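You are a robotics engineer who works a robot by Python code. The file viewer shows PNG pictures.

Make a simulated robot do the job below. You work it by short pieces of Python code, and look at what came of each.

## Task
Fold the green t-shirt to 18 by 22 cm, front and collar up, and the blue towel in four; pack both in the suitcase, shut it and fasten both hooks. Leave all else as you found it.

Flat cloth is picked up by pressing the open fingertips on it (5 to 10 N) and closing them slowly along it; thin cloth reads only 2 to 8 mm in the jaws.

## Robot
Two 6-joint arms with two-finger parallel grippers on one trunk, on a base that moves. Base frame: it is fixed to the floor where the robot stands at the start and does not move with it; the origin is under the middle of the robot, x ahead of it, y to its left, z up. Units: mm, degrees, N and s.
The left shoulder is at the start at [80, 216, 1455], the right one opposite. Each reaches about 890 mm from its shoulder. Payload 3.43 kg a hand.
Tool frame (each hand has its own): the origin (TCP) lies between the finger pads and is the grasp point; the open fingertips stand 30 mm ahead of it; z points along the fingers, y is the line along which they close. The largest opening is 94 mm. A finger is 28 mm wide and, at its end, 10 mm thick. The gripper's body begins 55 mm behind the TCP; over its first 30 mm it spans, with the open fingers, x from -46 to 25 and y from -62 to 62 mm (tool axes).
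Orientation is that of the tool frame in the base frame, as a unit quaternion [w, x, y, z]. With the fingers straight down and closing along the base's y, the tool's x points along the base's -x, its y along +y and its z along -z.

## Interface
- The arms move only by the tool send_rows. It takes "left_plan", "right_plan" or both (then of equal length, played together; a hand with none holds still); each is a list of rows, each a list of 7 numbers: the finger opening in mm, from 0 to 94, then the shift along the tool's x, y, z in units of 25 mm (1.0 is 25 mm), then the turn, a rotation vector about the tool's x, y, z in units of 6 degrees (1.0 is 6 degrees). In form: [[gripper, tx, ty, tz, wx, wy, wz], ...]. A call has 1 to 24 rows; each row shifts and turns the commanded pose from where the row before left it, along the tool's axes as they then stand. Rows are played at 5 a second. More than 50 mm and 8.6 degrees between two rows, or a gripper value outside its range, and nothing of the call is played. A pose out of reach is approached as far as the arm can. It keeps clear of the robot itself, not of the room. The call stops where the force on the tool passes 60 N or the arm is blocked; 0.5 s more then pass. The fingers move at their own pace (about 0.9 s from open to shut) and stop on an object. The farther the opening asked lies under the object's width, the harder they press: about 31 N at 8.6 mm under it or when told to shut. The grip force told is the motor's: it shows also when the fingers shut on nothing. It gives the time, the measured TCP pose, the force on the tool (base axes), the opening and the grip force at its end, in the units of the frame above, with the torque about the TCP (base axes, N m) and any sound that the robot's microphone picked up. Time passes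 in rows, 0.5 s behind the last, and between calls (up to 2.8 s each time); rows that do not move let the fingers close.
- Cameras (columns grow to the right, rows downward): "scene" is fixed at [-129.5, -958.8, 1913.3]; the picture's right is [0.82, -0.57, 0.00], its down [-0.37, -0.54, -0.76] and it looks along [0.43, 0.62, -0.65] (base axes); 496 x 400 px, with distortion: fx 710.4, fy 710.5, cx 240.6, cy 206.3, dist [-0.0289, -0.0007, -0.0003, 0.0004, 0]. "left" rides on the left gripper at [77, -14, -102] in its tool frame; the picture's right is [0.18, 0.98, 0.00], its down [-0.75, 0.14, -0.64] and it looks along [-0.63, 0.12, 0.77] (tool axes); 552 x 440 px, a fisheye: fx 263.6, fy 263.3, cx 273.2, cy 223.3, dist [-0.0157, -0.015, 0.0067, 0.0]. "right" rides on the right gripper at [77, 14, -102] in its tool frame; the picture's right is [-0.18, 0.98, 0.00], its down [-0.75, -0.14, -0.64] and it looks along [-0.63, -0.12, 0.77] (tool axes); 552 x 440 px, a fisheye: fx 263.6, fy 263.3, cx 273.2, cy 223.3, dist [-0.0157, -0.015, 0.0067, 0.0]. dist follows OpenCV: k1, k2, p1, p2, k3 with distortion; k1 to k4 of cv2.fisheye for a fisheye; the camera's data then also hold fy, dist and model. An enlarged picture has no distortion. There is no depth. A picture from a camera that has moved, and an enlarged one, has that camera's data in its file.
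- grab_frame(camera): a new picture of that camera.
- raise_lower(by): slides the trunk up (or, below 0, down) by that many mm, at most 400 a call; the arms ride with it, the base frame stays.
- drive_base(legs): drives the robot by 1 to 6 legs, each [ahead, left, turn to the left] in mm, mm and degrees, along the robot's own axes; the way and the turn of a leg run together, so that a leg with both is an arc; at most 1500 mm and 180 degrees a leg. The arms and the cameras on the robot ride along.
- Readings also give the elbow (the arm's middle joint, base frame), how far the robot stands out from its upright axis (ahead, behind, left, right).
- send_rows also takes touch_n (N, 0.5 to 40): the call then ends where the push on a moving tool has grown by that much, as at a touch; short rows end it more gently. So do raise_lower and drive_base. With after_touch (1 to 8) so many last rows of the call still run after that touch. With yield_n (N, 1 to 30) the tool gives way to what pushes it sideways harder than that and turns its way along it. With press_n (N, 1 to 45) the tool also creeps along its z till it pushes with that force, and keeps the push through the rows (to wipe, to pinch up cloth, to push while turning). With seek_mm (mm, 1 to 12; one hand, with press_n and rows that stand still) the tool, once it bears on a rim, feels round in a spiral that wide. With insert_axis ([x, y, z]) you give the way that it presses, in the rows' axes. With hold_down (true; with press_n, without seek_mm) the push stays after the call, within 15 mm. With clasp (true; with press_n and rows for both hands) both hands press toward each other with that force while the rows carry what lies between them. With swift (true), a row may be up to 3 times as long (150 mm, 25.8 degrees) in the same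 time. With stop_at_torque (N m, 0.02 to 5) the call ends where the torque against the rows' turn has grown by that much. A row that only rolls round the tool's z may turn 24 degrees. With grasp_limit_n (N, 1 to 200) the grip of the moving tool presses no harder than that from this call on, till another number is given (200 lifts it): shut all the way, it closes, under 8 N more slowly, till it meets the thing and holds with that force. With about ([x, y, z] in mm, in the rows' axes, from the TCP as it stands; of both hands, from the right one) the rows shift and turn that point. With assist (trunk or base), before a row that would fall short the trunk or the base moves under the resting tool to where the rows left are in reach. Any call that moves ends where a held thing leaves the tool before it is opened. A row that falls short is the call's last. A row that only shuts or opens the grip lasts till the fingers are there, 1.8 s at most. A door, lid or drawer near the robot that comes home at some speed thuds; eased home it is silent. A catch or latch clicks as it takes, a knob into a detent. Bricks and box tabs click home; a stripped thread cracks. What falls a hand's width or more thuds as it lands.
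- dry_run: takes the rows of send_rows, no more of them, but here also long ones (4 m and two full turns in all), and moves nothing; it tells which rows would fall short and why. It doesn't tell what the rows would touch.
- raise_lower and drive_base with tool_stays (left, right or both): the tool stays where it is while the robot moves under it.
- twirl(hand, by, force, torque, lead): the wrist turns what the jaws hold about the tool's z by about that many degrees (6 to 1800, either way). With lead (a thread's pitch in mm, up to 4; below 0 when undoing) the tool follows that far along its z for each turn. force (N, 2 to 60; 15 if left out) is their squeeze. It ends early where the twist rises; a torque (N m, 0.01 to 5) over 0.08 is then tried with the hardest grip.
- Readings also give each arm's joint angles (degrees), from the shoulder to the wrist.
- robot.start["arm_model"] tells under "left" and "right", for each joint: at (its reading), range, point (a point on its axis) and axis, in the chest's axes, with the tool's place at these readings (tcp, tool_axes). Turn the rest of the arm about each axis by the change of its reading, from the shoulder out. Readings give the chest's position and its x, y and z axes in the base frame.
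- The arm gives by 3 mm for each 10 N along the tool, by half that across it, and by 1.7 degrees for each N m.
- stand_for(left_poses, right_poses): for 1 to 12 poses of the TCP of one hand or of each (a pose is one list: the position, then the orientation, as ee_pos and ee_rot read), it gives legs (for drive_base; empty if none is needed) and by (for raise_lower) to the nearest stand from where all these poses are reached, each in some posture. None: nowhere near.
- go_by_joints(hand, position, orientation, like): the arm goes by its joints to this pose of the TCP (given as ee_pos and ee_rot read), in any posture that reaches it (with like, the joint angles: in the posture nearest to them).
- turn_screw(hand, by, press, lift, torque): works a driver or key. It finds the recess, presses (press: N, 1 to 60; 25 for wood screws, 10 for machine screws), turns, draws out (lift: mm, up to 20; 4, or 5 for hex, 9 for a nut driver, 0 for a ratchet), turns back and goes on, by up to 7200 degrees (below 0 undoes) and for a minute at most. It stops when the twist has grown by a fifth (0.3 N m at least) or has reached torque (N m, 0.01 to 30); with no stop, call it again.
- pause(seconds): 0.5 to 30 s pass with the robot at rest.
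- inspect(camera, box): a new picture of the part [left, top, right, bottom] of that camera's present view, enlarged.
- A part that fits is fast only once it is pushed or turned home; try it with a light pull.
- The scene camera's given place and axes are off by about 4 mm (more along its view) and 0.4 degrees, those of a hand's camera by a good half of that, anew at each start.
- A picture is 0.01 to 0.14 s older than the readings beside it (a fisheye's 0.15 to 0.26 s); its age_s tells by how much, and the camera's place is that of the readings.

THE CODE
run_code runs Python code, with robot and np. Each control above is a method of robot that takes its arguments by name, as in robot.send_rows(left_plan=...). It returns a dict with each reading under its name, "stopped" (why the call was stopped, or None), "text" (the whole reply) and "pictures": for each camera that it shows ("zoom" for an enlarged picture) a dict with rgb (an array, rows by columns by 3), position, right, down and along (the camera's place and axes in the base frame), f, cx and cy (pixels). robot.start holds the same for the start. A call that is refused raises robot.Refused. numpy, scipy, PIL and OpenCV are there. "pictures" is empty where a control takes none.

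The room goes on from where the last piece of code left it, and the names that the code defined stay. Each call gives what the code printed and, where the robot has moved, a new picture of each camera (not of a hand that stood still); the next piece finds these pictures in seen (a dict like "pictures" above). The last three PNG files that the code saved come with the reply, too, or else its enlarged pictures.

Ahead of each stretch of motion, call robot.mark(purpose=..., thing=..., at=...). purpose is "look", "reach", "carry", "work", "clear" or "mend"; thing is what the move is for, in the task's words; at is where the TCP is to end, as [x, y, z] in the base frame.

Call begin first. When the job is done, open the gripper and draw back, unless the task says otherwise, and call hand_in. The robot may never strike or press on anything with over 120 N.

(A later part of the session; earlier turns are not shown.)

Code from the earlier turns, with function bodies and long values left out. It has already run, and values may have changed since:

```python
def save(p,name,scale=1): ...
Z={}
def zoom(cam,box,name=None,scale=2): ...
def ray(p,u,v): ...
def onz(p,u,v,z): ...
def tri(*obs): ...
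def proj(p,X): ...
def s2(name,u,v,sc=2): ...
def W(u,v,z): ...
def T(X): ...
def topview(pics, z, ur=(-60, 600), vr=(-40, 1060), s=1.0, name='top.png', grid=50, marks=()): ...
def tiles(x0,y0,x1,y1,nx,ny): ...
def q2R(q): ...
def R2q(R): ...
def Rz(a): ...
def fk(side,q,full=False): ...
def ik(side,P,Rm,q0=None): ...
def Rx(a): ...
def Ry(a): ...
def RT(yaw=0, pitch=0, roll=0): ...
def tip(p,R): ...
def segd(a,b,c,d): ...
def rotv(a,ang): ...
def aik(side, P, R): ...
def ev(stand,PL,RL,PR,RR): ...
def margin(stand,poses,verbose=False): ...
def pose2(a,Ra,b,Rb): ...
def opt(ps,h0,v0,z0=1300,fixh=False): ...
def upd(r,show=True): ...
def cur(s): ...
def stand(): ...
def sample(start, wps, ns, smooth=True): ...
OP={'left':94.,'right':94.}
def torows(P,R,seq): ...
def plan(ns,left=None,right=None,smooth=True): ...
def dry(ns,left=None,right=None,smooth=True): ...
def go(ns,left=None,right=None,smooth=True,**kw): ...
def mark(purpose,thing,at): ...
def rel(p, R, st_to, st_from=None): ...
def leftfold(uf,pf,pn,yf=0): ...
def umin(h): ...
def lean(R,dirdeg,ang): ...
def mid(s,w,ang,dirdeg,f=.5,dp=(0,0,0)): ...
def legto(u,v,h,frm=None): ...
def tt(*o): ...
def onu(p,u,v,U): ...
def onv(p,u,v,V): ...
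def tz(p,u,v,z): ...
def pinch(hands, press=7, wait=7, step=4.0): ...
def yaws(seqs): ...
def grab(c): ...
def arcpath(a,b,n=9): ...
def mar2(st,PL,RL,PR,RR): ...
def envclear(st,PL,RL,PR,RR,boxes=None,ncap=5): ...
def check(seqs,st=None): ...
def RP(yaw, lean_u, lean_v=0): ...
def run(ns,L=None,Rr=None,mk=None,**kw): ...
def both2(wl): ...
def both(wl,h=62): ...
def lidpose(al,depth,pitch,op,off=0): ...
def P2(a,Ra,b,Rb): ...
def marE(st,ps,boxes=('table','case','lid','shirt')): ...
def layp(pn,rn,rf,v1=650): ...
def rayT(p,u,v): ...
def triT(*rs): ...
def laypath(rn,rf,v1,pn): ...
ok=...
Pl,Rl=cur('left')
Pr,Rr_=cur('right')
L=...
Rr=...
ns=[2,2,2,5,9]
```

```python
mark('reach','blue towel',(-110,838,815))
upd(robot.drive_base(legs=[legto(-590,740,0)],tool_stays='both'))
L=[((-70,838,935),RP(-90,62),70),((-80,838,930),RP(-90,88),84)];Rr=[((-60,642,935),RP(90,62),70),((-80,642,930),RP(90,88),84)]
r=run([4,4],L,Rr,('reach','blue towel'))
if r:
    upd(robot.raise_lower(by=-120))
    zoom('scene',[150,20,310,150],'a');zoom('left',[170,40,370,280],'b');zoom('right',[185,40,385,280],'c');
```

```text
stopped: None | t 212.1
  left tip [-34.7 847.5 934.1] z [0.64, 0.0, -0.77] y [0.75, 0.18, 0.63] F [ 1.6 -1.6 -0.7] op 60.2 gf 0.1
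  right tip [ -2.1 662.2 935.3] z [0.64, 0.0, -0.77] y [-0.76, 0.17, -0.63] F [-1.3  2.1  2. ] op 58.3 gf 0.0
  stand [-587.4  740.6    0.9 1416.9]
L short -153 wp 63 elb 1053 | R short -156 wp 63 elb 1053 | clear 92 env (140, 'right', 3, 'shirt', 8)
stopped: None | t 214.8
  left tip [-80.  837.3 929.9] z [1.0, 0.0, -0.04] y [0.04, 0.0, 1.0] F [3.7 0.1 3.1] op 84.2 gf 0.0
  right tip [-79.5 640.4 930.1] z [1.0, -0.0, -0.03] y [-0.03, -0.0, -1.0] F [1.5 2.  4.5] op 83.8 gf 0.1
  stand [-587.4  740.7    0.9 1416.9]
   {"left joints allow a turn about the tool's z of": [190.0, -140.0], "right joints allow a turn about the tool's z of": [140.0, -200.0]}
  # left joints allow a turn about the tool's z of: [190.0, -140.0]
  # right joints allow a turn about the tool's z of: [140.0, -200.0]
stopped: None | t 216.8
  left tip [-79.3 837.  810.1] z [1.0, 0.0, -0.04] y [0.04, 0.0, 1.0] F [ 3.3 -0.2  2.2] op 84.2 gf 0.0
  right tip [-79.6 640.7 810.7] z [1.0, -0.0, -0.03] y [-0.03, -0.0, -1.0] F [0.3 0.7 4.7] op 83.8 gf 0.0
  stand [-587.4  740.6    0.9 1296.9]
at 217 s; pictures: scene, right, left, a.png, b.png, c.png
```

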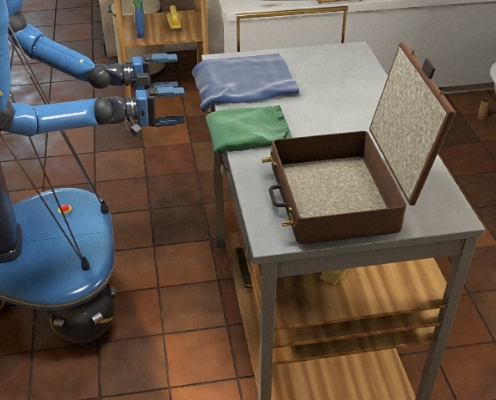

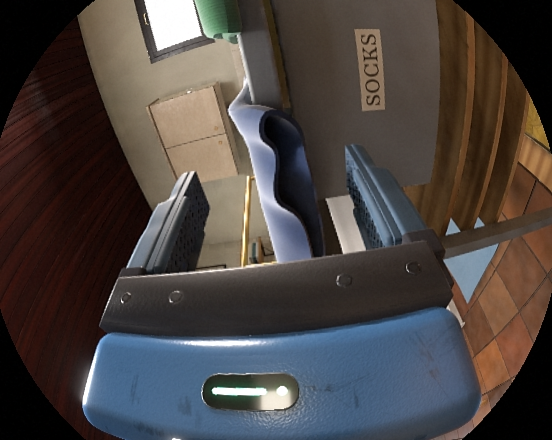

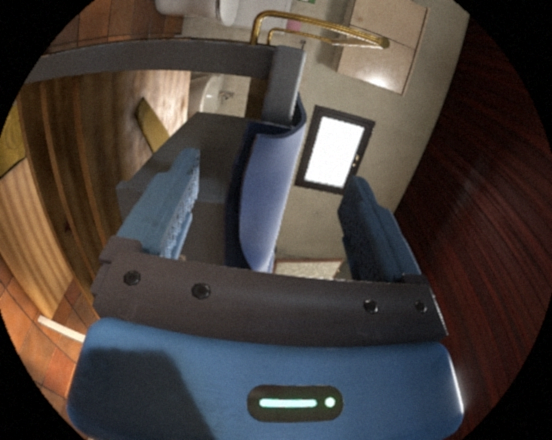

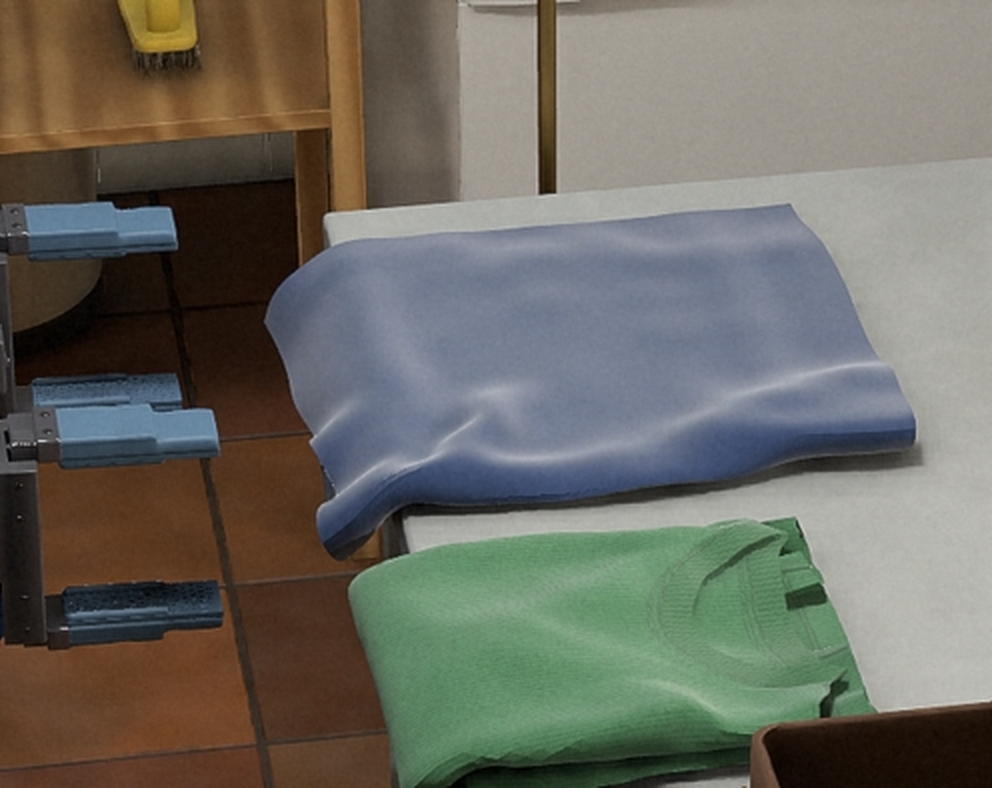

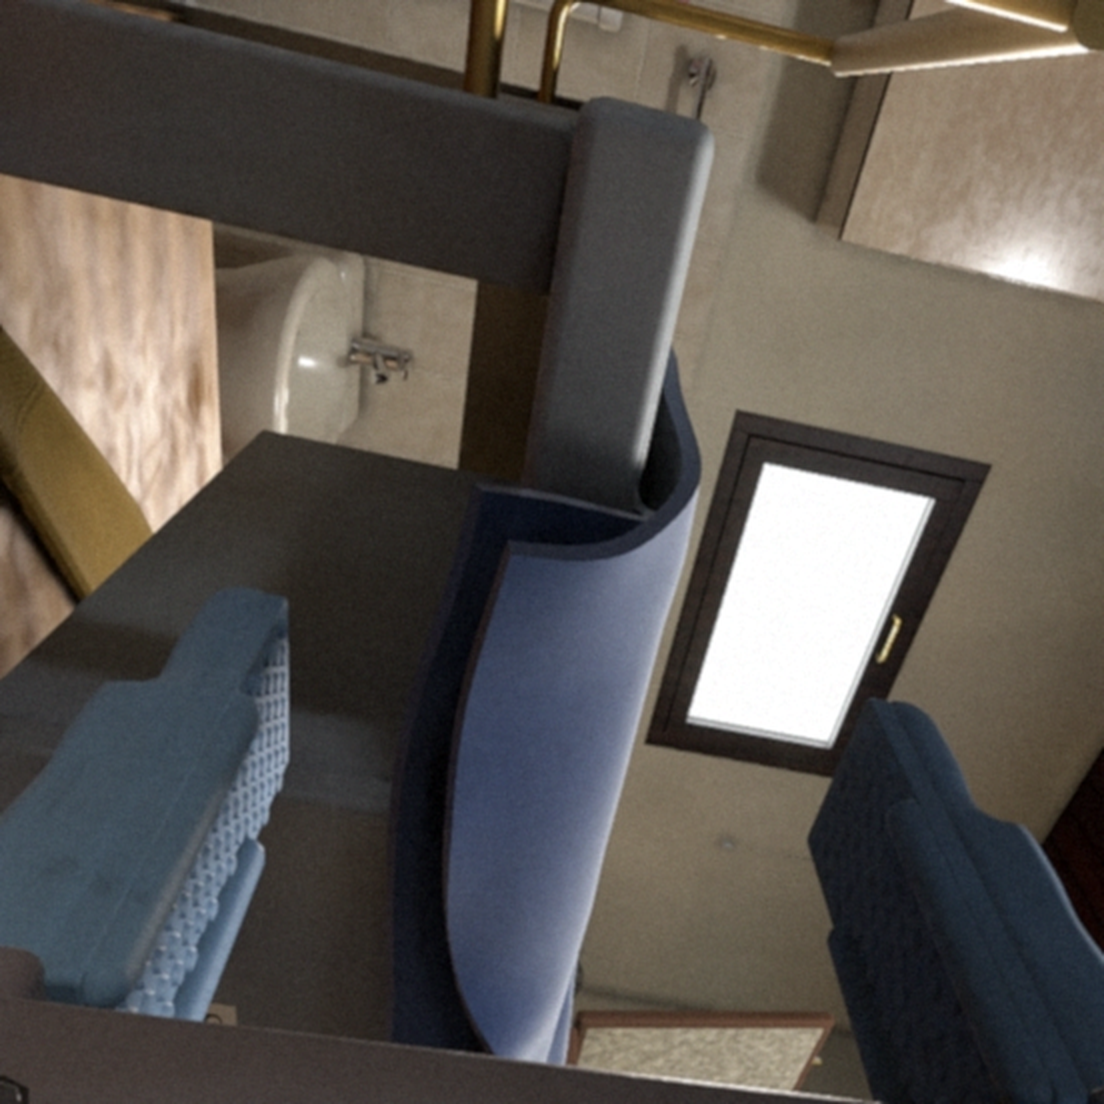

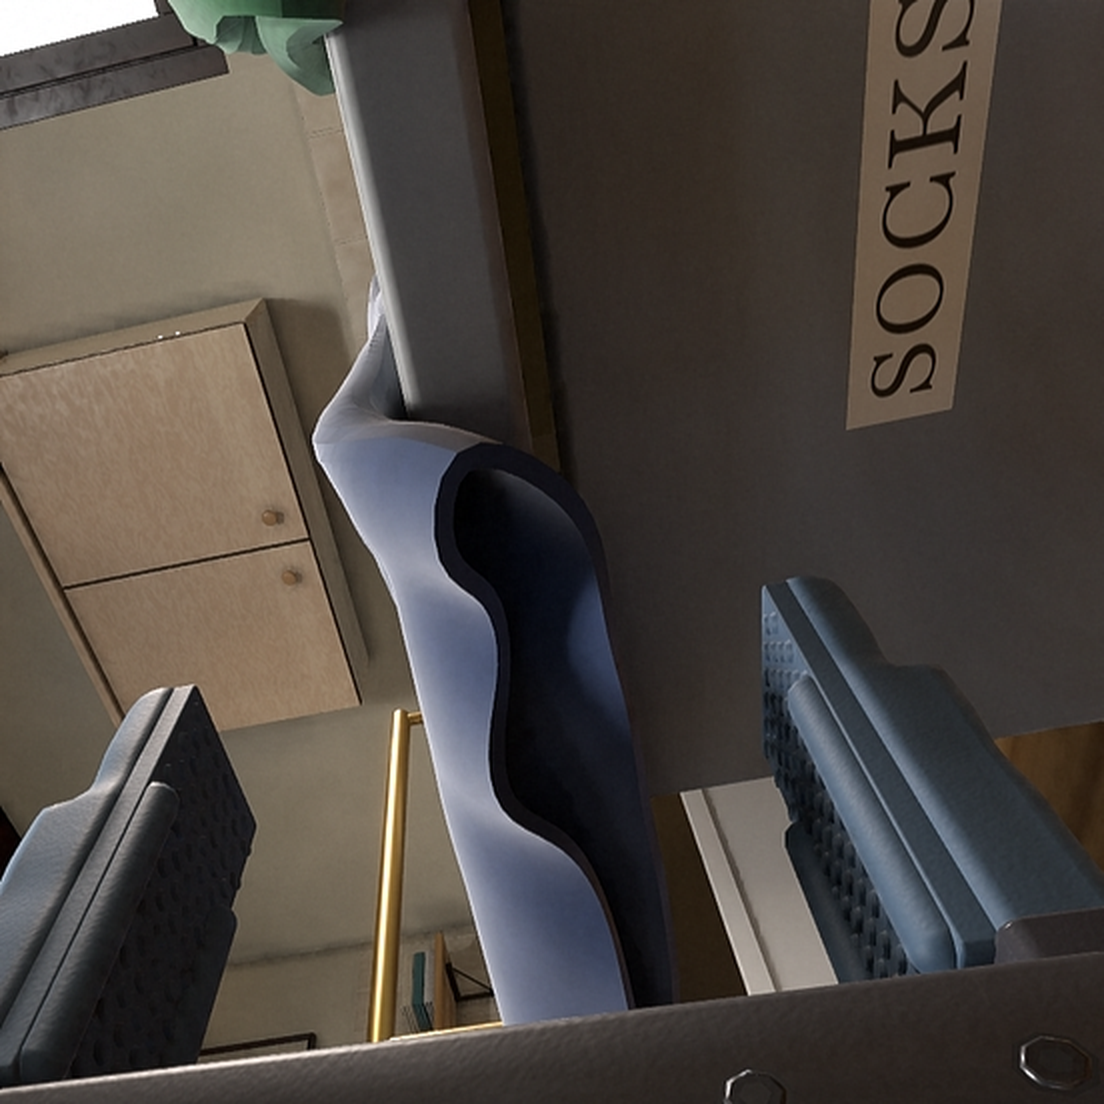

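```python
print('top corner',tt(s2('b',508,543),s2('a',266,320)))
for V in (855,862,868): print(V,onv(*s2('b',476,485),V),onv(*s2('b',508,543),V),onv(*s2('b',650,515),V))
for U in (-10,-20,-30): print(U,onu(*s2('b',476,485),U),onu(*s2('b',450,580),U),'|',onu(*s2('c',595,540),U),onu(*s2('c',610,620),U),onu(*s2('c',640,740),U))
print('R loop',tt(s2('c',560,470),s2('a',335,558)),tt(s2('c',437,500),s2('a',318,515)))
print('table edge',onv(*s2('b',712,140),908),onv(*s2('b',590,100),908),onu(*s2('b',530,470),1),onu(*s2('c',520,400),1))
```

```text
top corner (array([-39.7, 847.6, 794.7]), [0.2, 0.2])
855 [-34.5 855.  787.6] [-58.9 855.  795.5] [-31.4 855.  819.8]
862 [-55.9 862.  789.1] [-77.4 862.  796. ] [-53.2 862.  817.4]
868 [-74.3 868.  790.4] [-93.3 868.  796.5] [-71.9 868.  815.3]
-10 [-10.  847.  785.9] [-10.  826.  782.8] | [-10.  641.4 784. ] [-10.  660.1 782.7] [-10.  693.  778.5]
-20 [-20.  850.3 786.6] [-20.  830.3 783.7] | [-20.  637.6 784.8] [-20.  655.4 783.5] [-20.  686.7 779.6]
-30 [-30.  853.5 787.3] [-30.  834.6 784.5] | [-30.  633.8 785.6] [-30.  650.7 784.4] [-30.  680.3 780.7]
R loop (array([-32.7, 620.3, 792.7]), [2.4, 2.4]) (array([-39.3, 620. , 816.2]), [3.6, 3.6])
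table edge [113.9 908.  828.4] [341.9 908.  790.9] [  1.  848.8 796.1] [  1.  613.8 795.2]
at 217 s; pictures: none, as the robot has not moved
```

```python
def bothT(wl,vl=828,vr=638):
    return [((u,vl,z),RP(-90,p),o) for u,z,p,o in wl],[((u,vr,z),RP(90,p),o) for u,z,p,o in wl]
L,Rr=bothT([(-40,812,89,84),(-4,812,89,84),(-4,820,87,40),(-3,826,84,0),(-3,826,84,0)])
r=run([3,3,4,4,3],L,Rr,('reach','blue towel'))
zoom('scene',[150,20,310,150],'a');zoom('left',[190,70,350,280],'b');zoom('right',[205,70,365,280],'c');
```

```text
L short -117 wp 33 elb 933 | R short -124 wp 32 elb 933 | clear 94 env (65, 'right', 2, 'shirt', 14)
stopped: None | t 220.5
  left tip [ -5.2 827.5 824.9] z [0.99, 0.0, -0.1] y [0.1, -0.0, 0.99] F [-1.1 -1.2  0. ] op 7.9 gf 27.9
  right tip [ -3.7 638.  826.3] z [0.99, -0.0, -0.1] y [-0.1, 0.0, -0.99] F [0.1 3.4 3.9] op 11.3 gf 30.9
  stand [-587.4  740.6    0.9 1296.8]
   {'left_mean force': [0.05, -0.73, 2.53], 'right_mean force': [1.62, 3.08, 3.92], "left joints allow a turn about the tool's z of": [180.0, -160.0], "right joints allow a turn about the tool's z of": [160.0, -180.0]}
  # left_mean force: [0.05, -0.73, 2.53]
  # right_mean force: [1.62, 3.08, 3.92]
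  # left joints allow a turn about the tool's z of: [180.0, -160.0]
  # right joints allow a turn about the tool's z of: [160.0, -180.0]
at 221 s; pictures: scene, right, left, a.png, b.png, c.png
```

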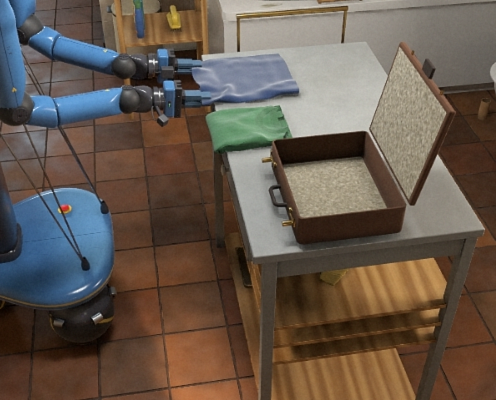

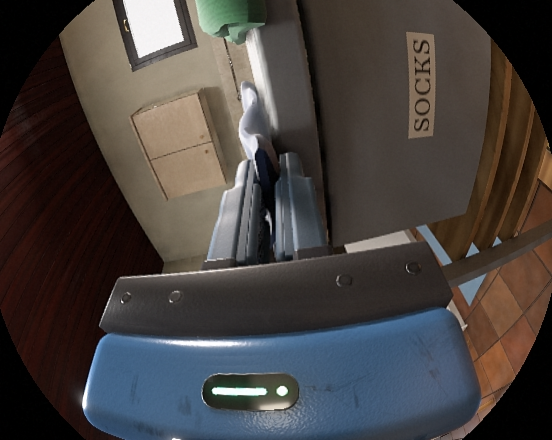

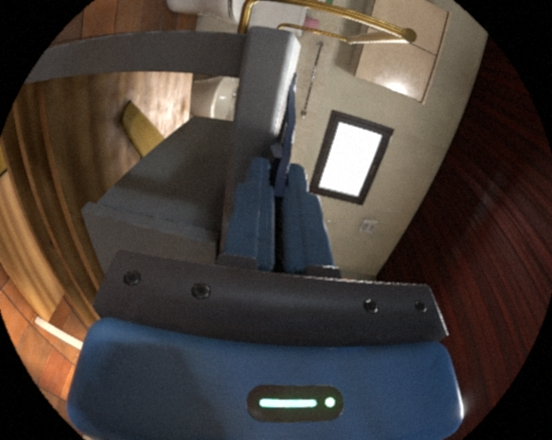

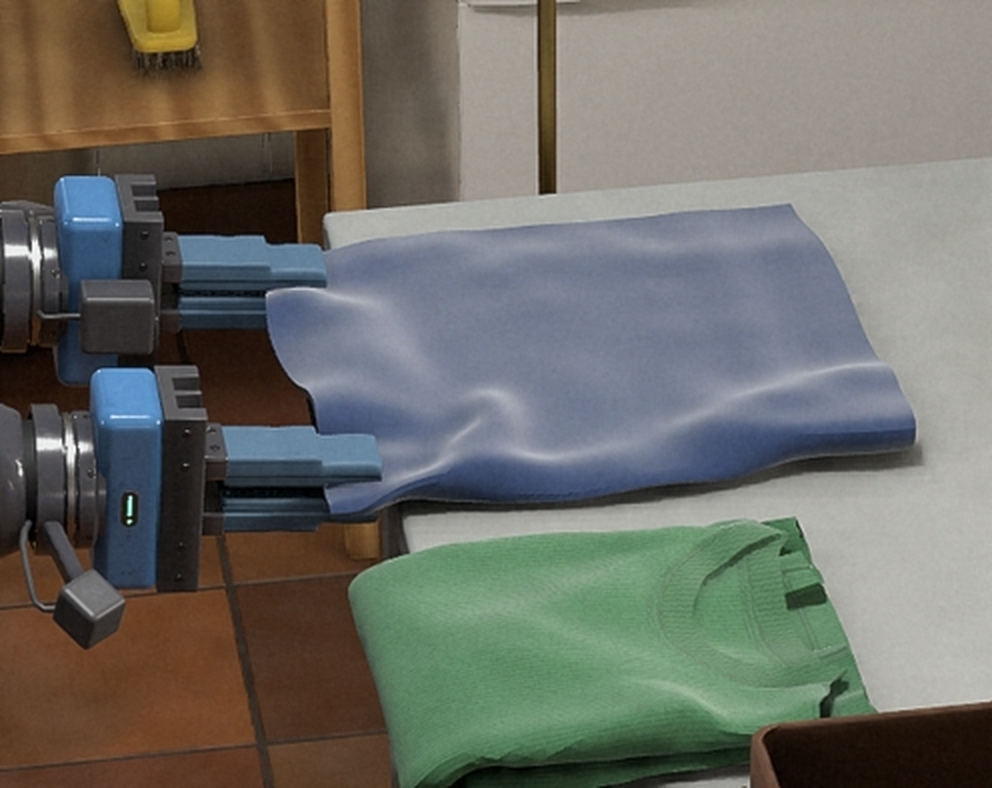

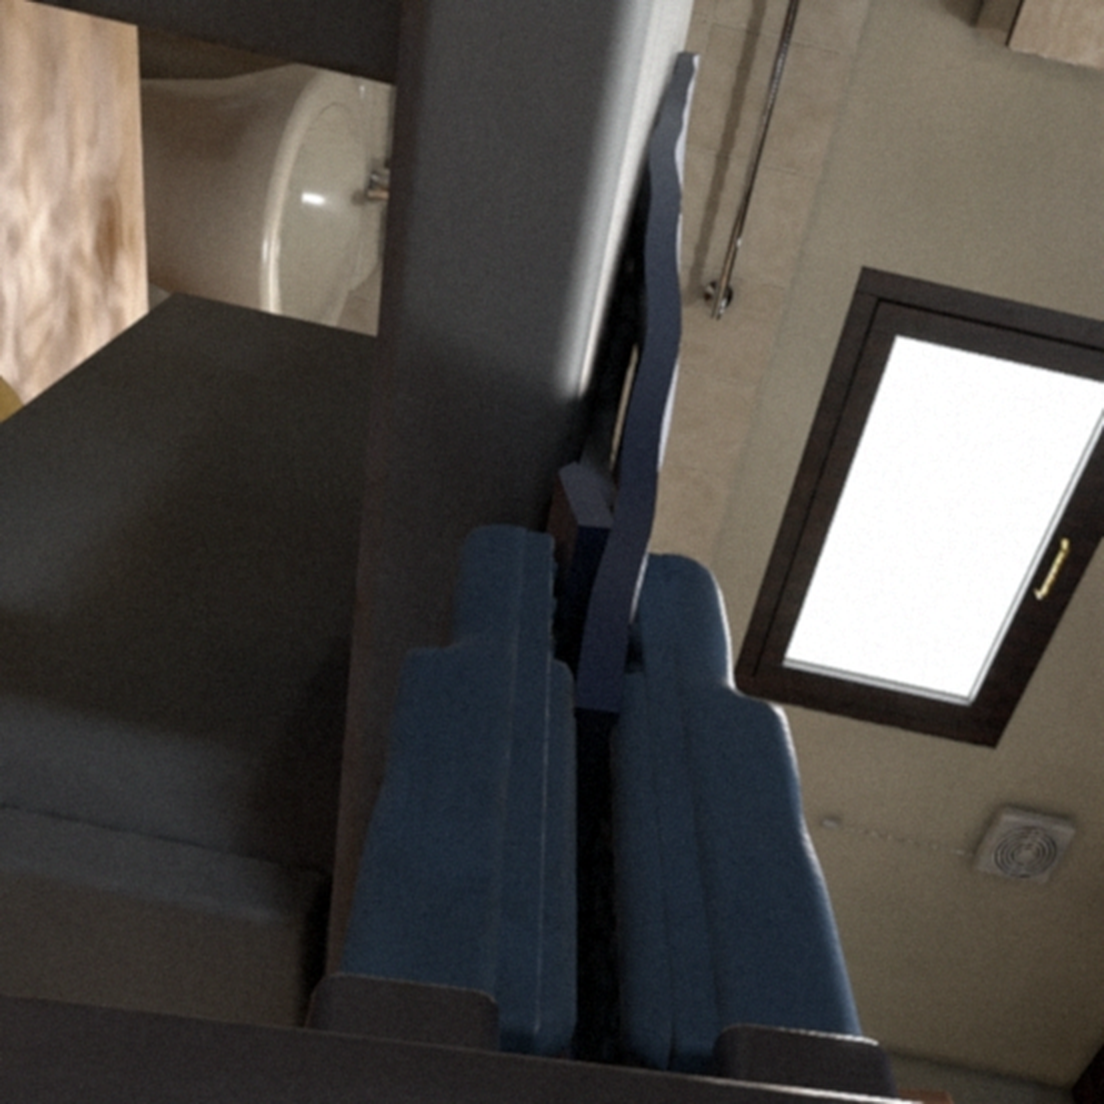

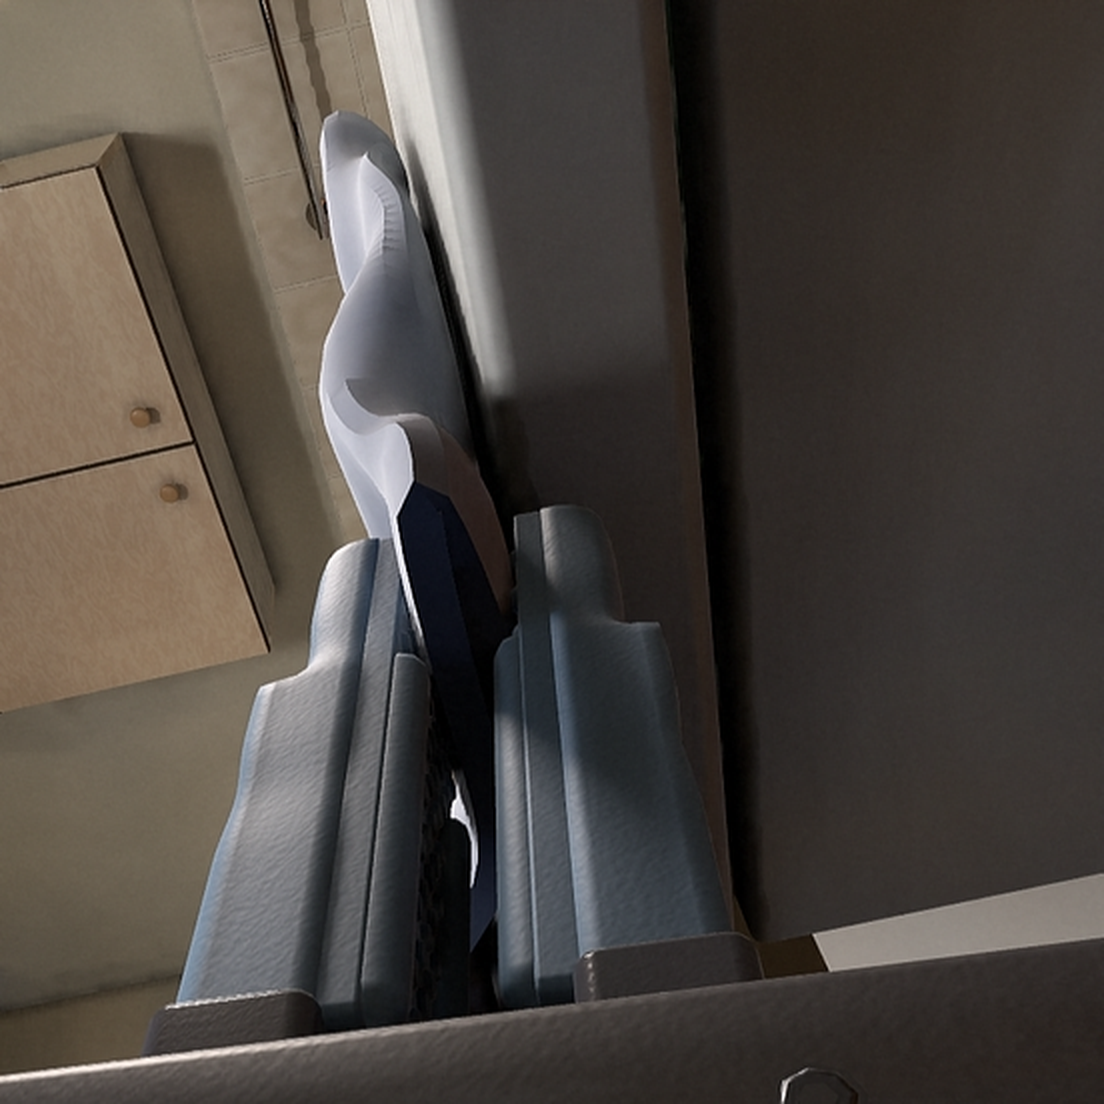

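```python
import inspect as _i
print(stand(), cur('left')[0], cur('right')[0], OP)
from PIL import Image
ps=[grab(c) for c in ['scene','left','right']]
for c,p in zip(['scene','left','right'],ps):
    Image.fromarray(p['rgb']).resize((p['rgb'].shape[1]*2,p['rgb'].shape[0]*2),Image.LANCZOS).save(f'/tmp/now_{c}.png')
```

```text
(np.float64(-587.4414201464141), np.float64(740.6275635542902), 0.8999999999999986, 1296.8) [-35.  827.5 828. ] [-33.5 638.1 829.4] {'left': 0.0, 'right': 0.0}
at 221 s; pictures: now_scene.png, now_left.png, now_right.png
```

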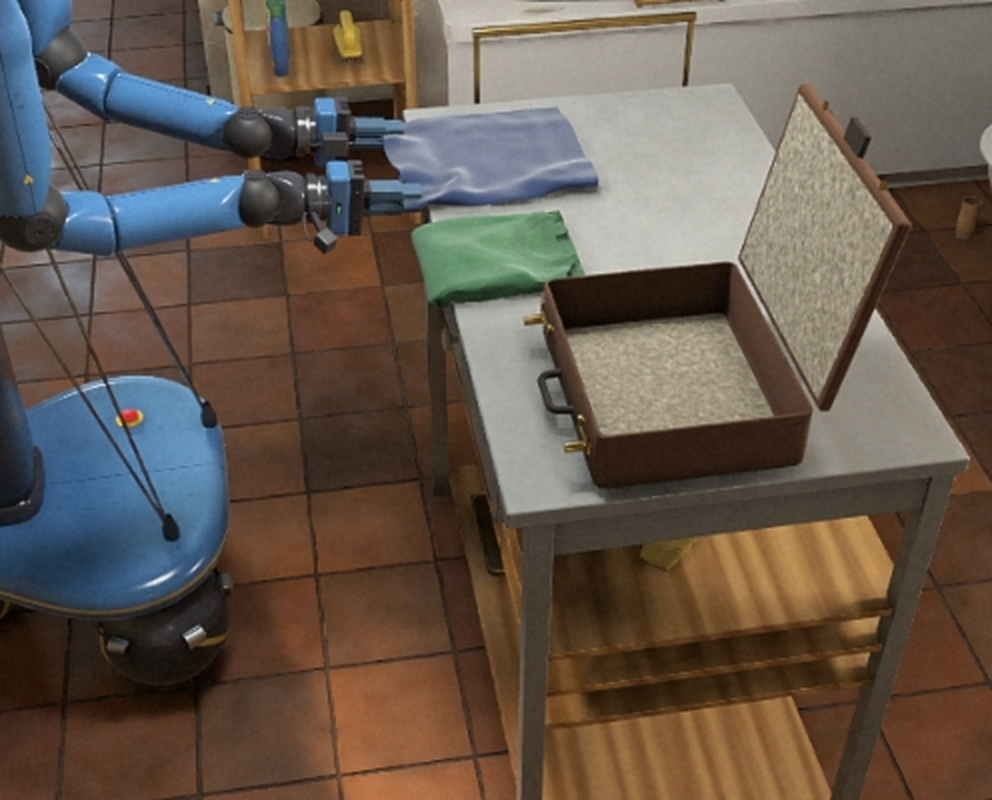

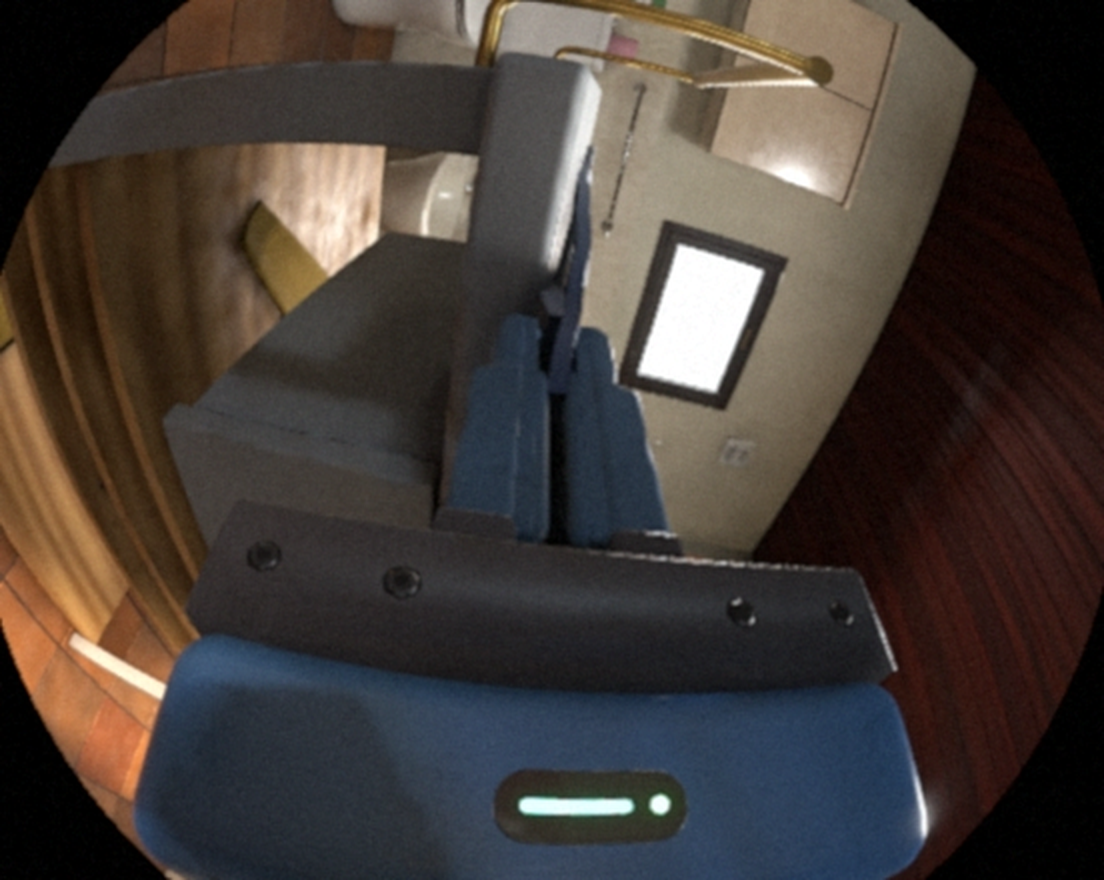

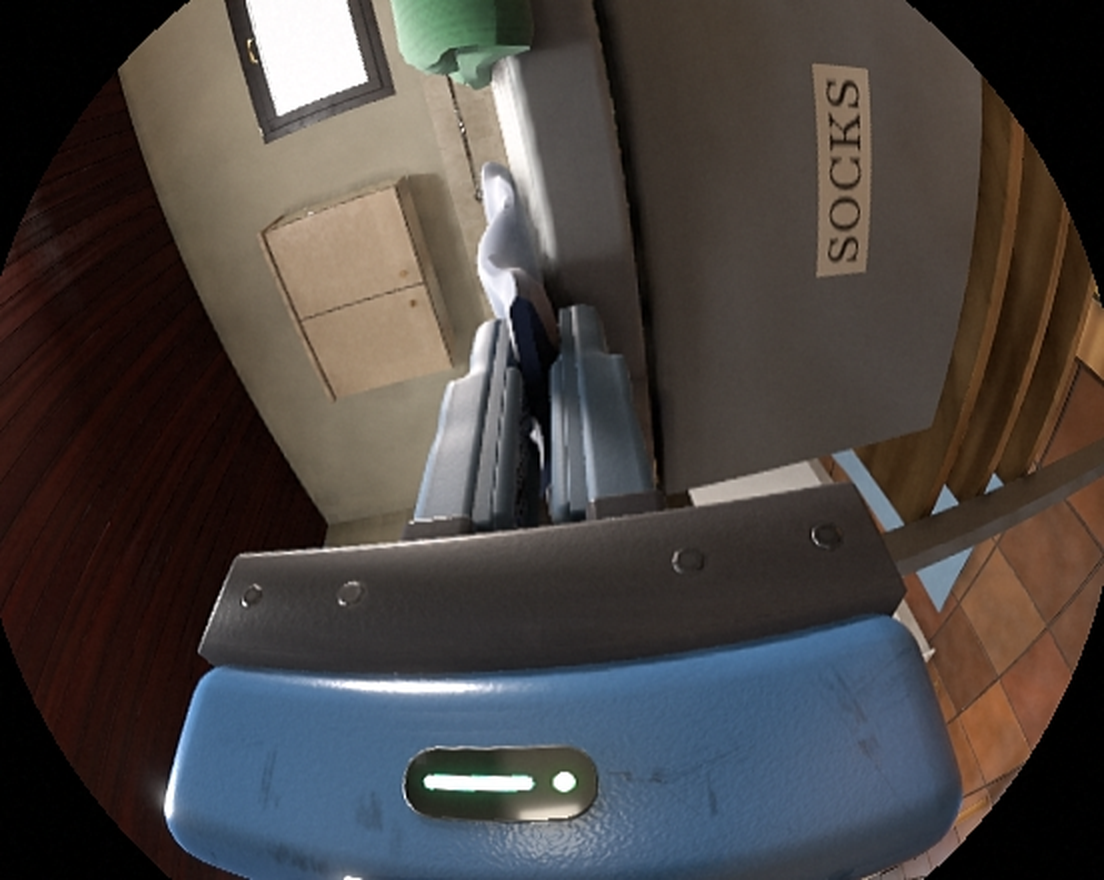

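```python
L,Rr=bothT([(-38,872,68,0),(-76,920,52,0)])
r=run([3,3],L,Rr,('work','blue towel'))
print(stand(),cur('left')[0],cur('right')[0])
zoom('scene',[150,20,330,165],'tw1')
```

```text
L short -179 wp 74 elb 933 | R short -186 wp 73 elb 933 | clear 93 env (73, 'right', 2, 'shirt', 1)
stopped: None | t 222.7
  left tip [-73.8 827.7 921.2] z [0.79, -0.0, -0.61] y [0.61, -0.01, 0.79] F [ 2.  -0.1 -1.4] op 7.4 gf 25.8
  right tip [-75.4 638.1 919.2] z [0.79, 0.01, -0.62] y [-0.62, 0.0, -0.79] F [1.1 3.3 1.2] op 7.2 gf 23.6
  stand [-587.4  740.6    0.9 1296.9]
   {"left joints allow a turn about the tool's z of": [100.0, -230.0], "right joints allow a turn about the tool's z of": [240.0, -100.0]}
  # left joints allow a turn about the tool's z of: [100.0, -230.0]
  # right joints allow a turn about the tool's z of: [240.0, -100.0]
(np.float64(-587.4414201464141), np.float64(740.6275635542902), 0.8999999999999986, 1296.9) [-97.5 827.8 939.6] [-99.  637.9 937.7]
at 223 s; pictures: scene, right, left, tw1.png
```

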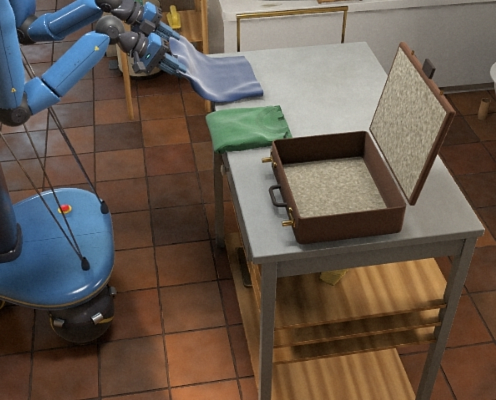

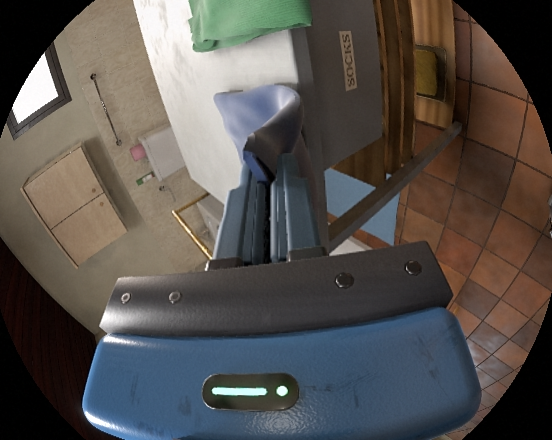

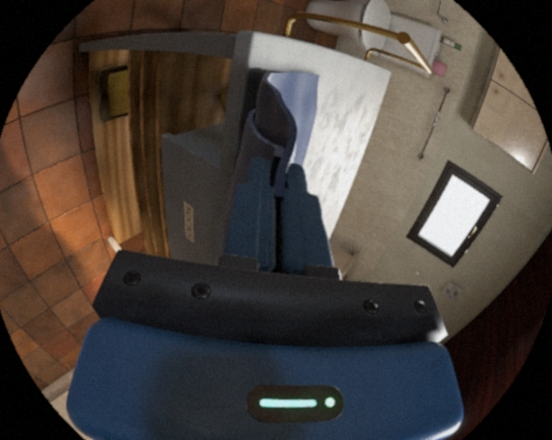

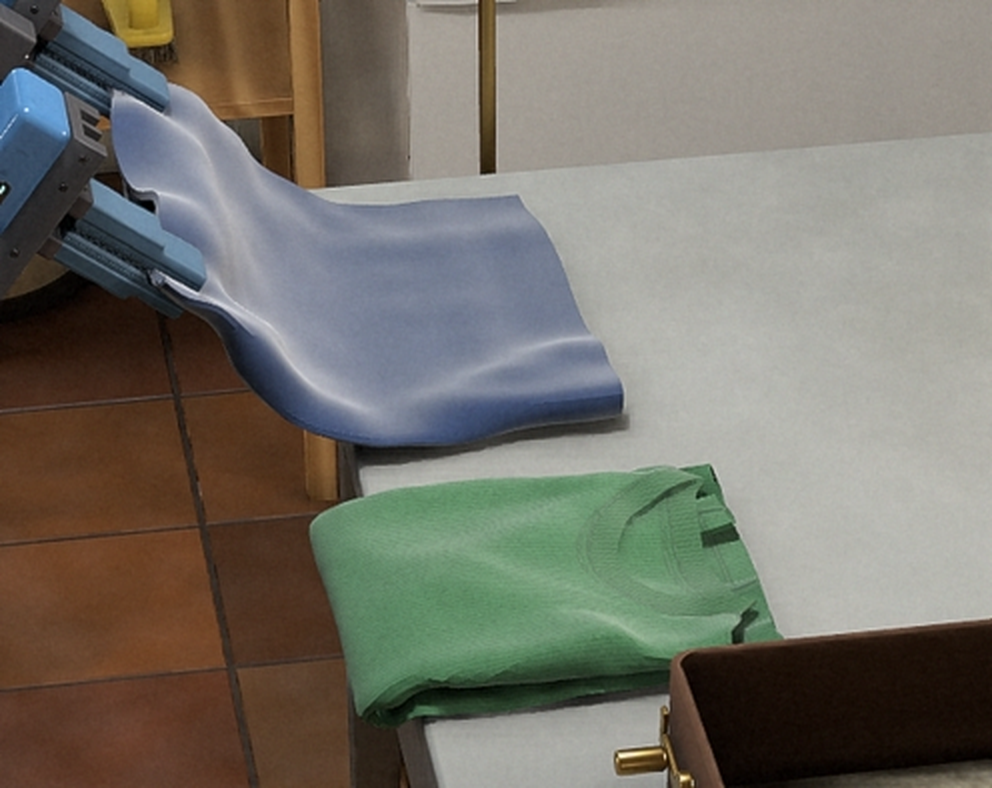

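```python
for x,y,z in [(518,197,826),(560,265,826),(597,336,832),(623,400,832),(622,412,826)]:
    p,a,b=s2('tw1',x,y)
    print((x,y),np.round(tz(p,a,b,z),1))
print(np.round(tz(seen['right'],215,96,828),1), np.round(tz(seen['left'],319,76,826),1))
zoom('left',[210,40,350,200],'twl'); zoom('right',[190,60,330,220],'twr')
topview([Z['tw1']],828,ur=(-100,300),vr=(560,920),s=2.0,name='/tmp/tv.png',grid=25)
```

```text
(518, 197) [127.4 867.3 826. ]
(560, 265) [137.4 787.  826. ]
(597, 336) [141.7 698.3 832. ]
(623, 400) [143.2 631.8 832. ]
(622, 412) [142.3 629.7 826. ]
[175.  625.4 828. ] [134.5 869.7 826. ]
at 223 s; pictures: twl.png, twr.png, tv.png
```

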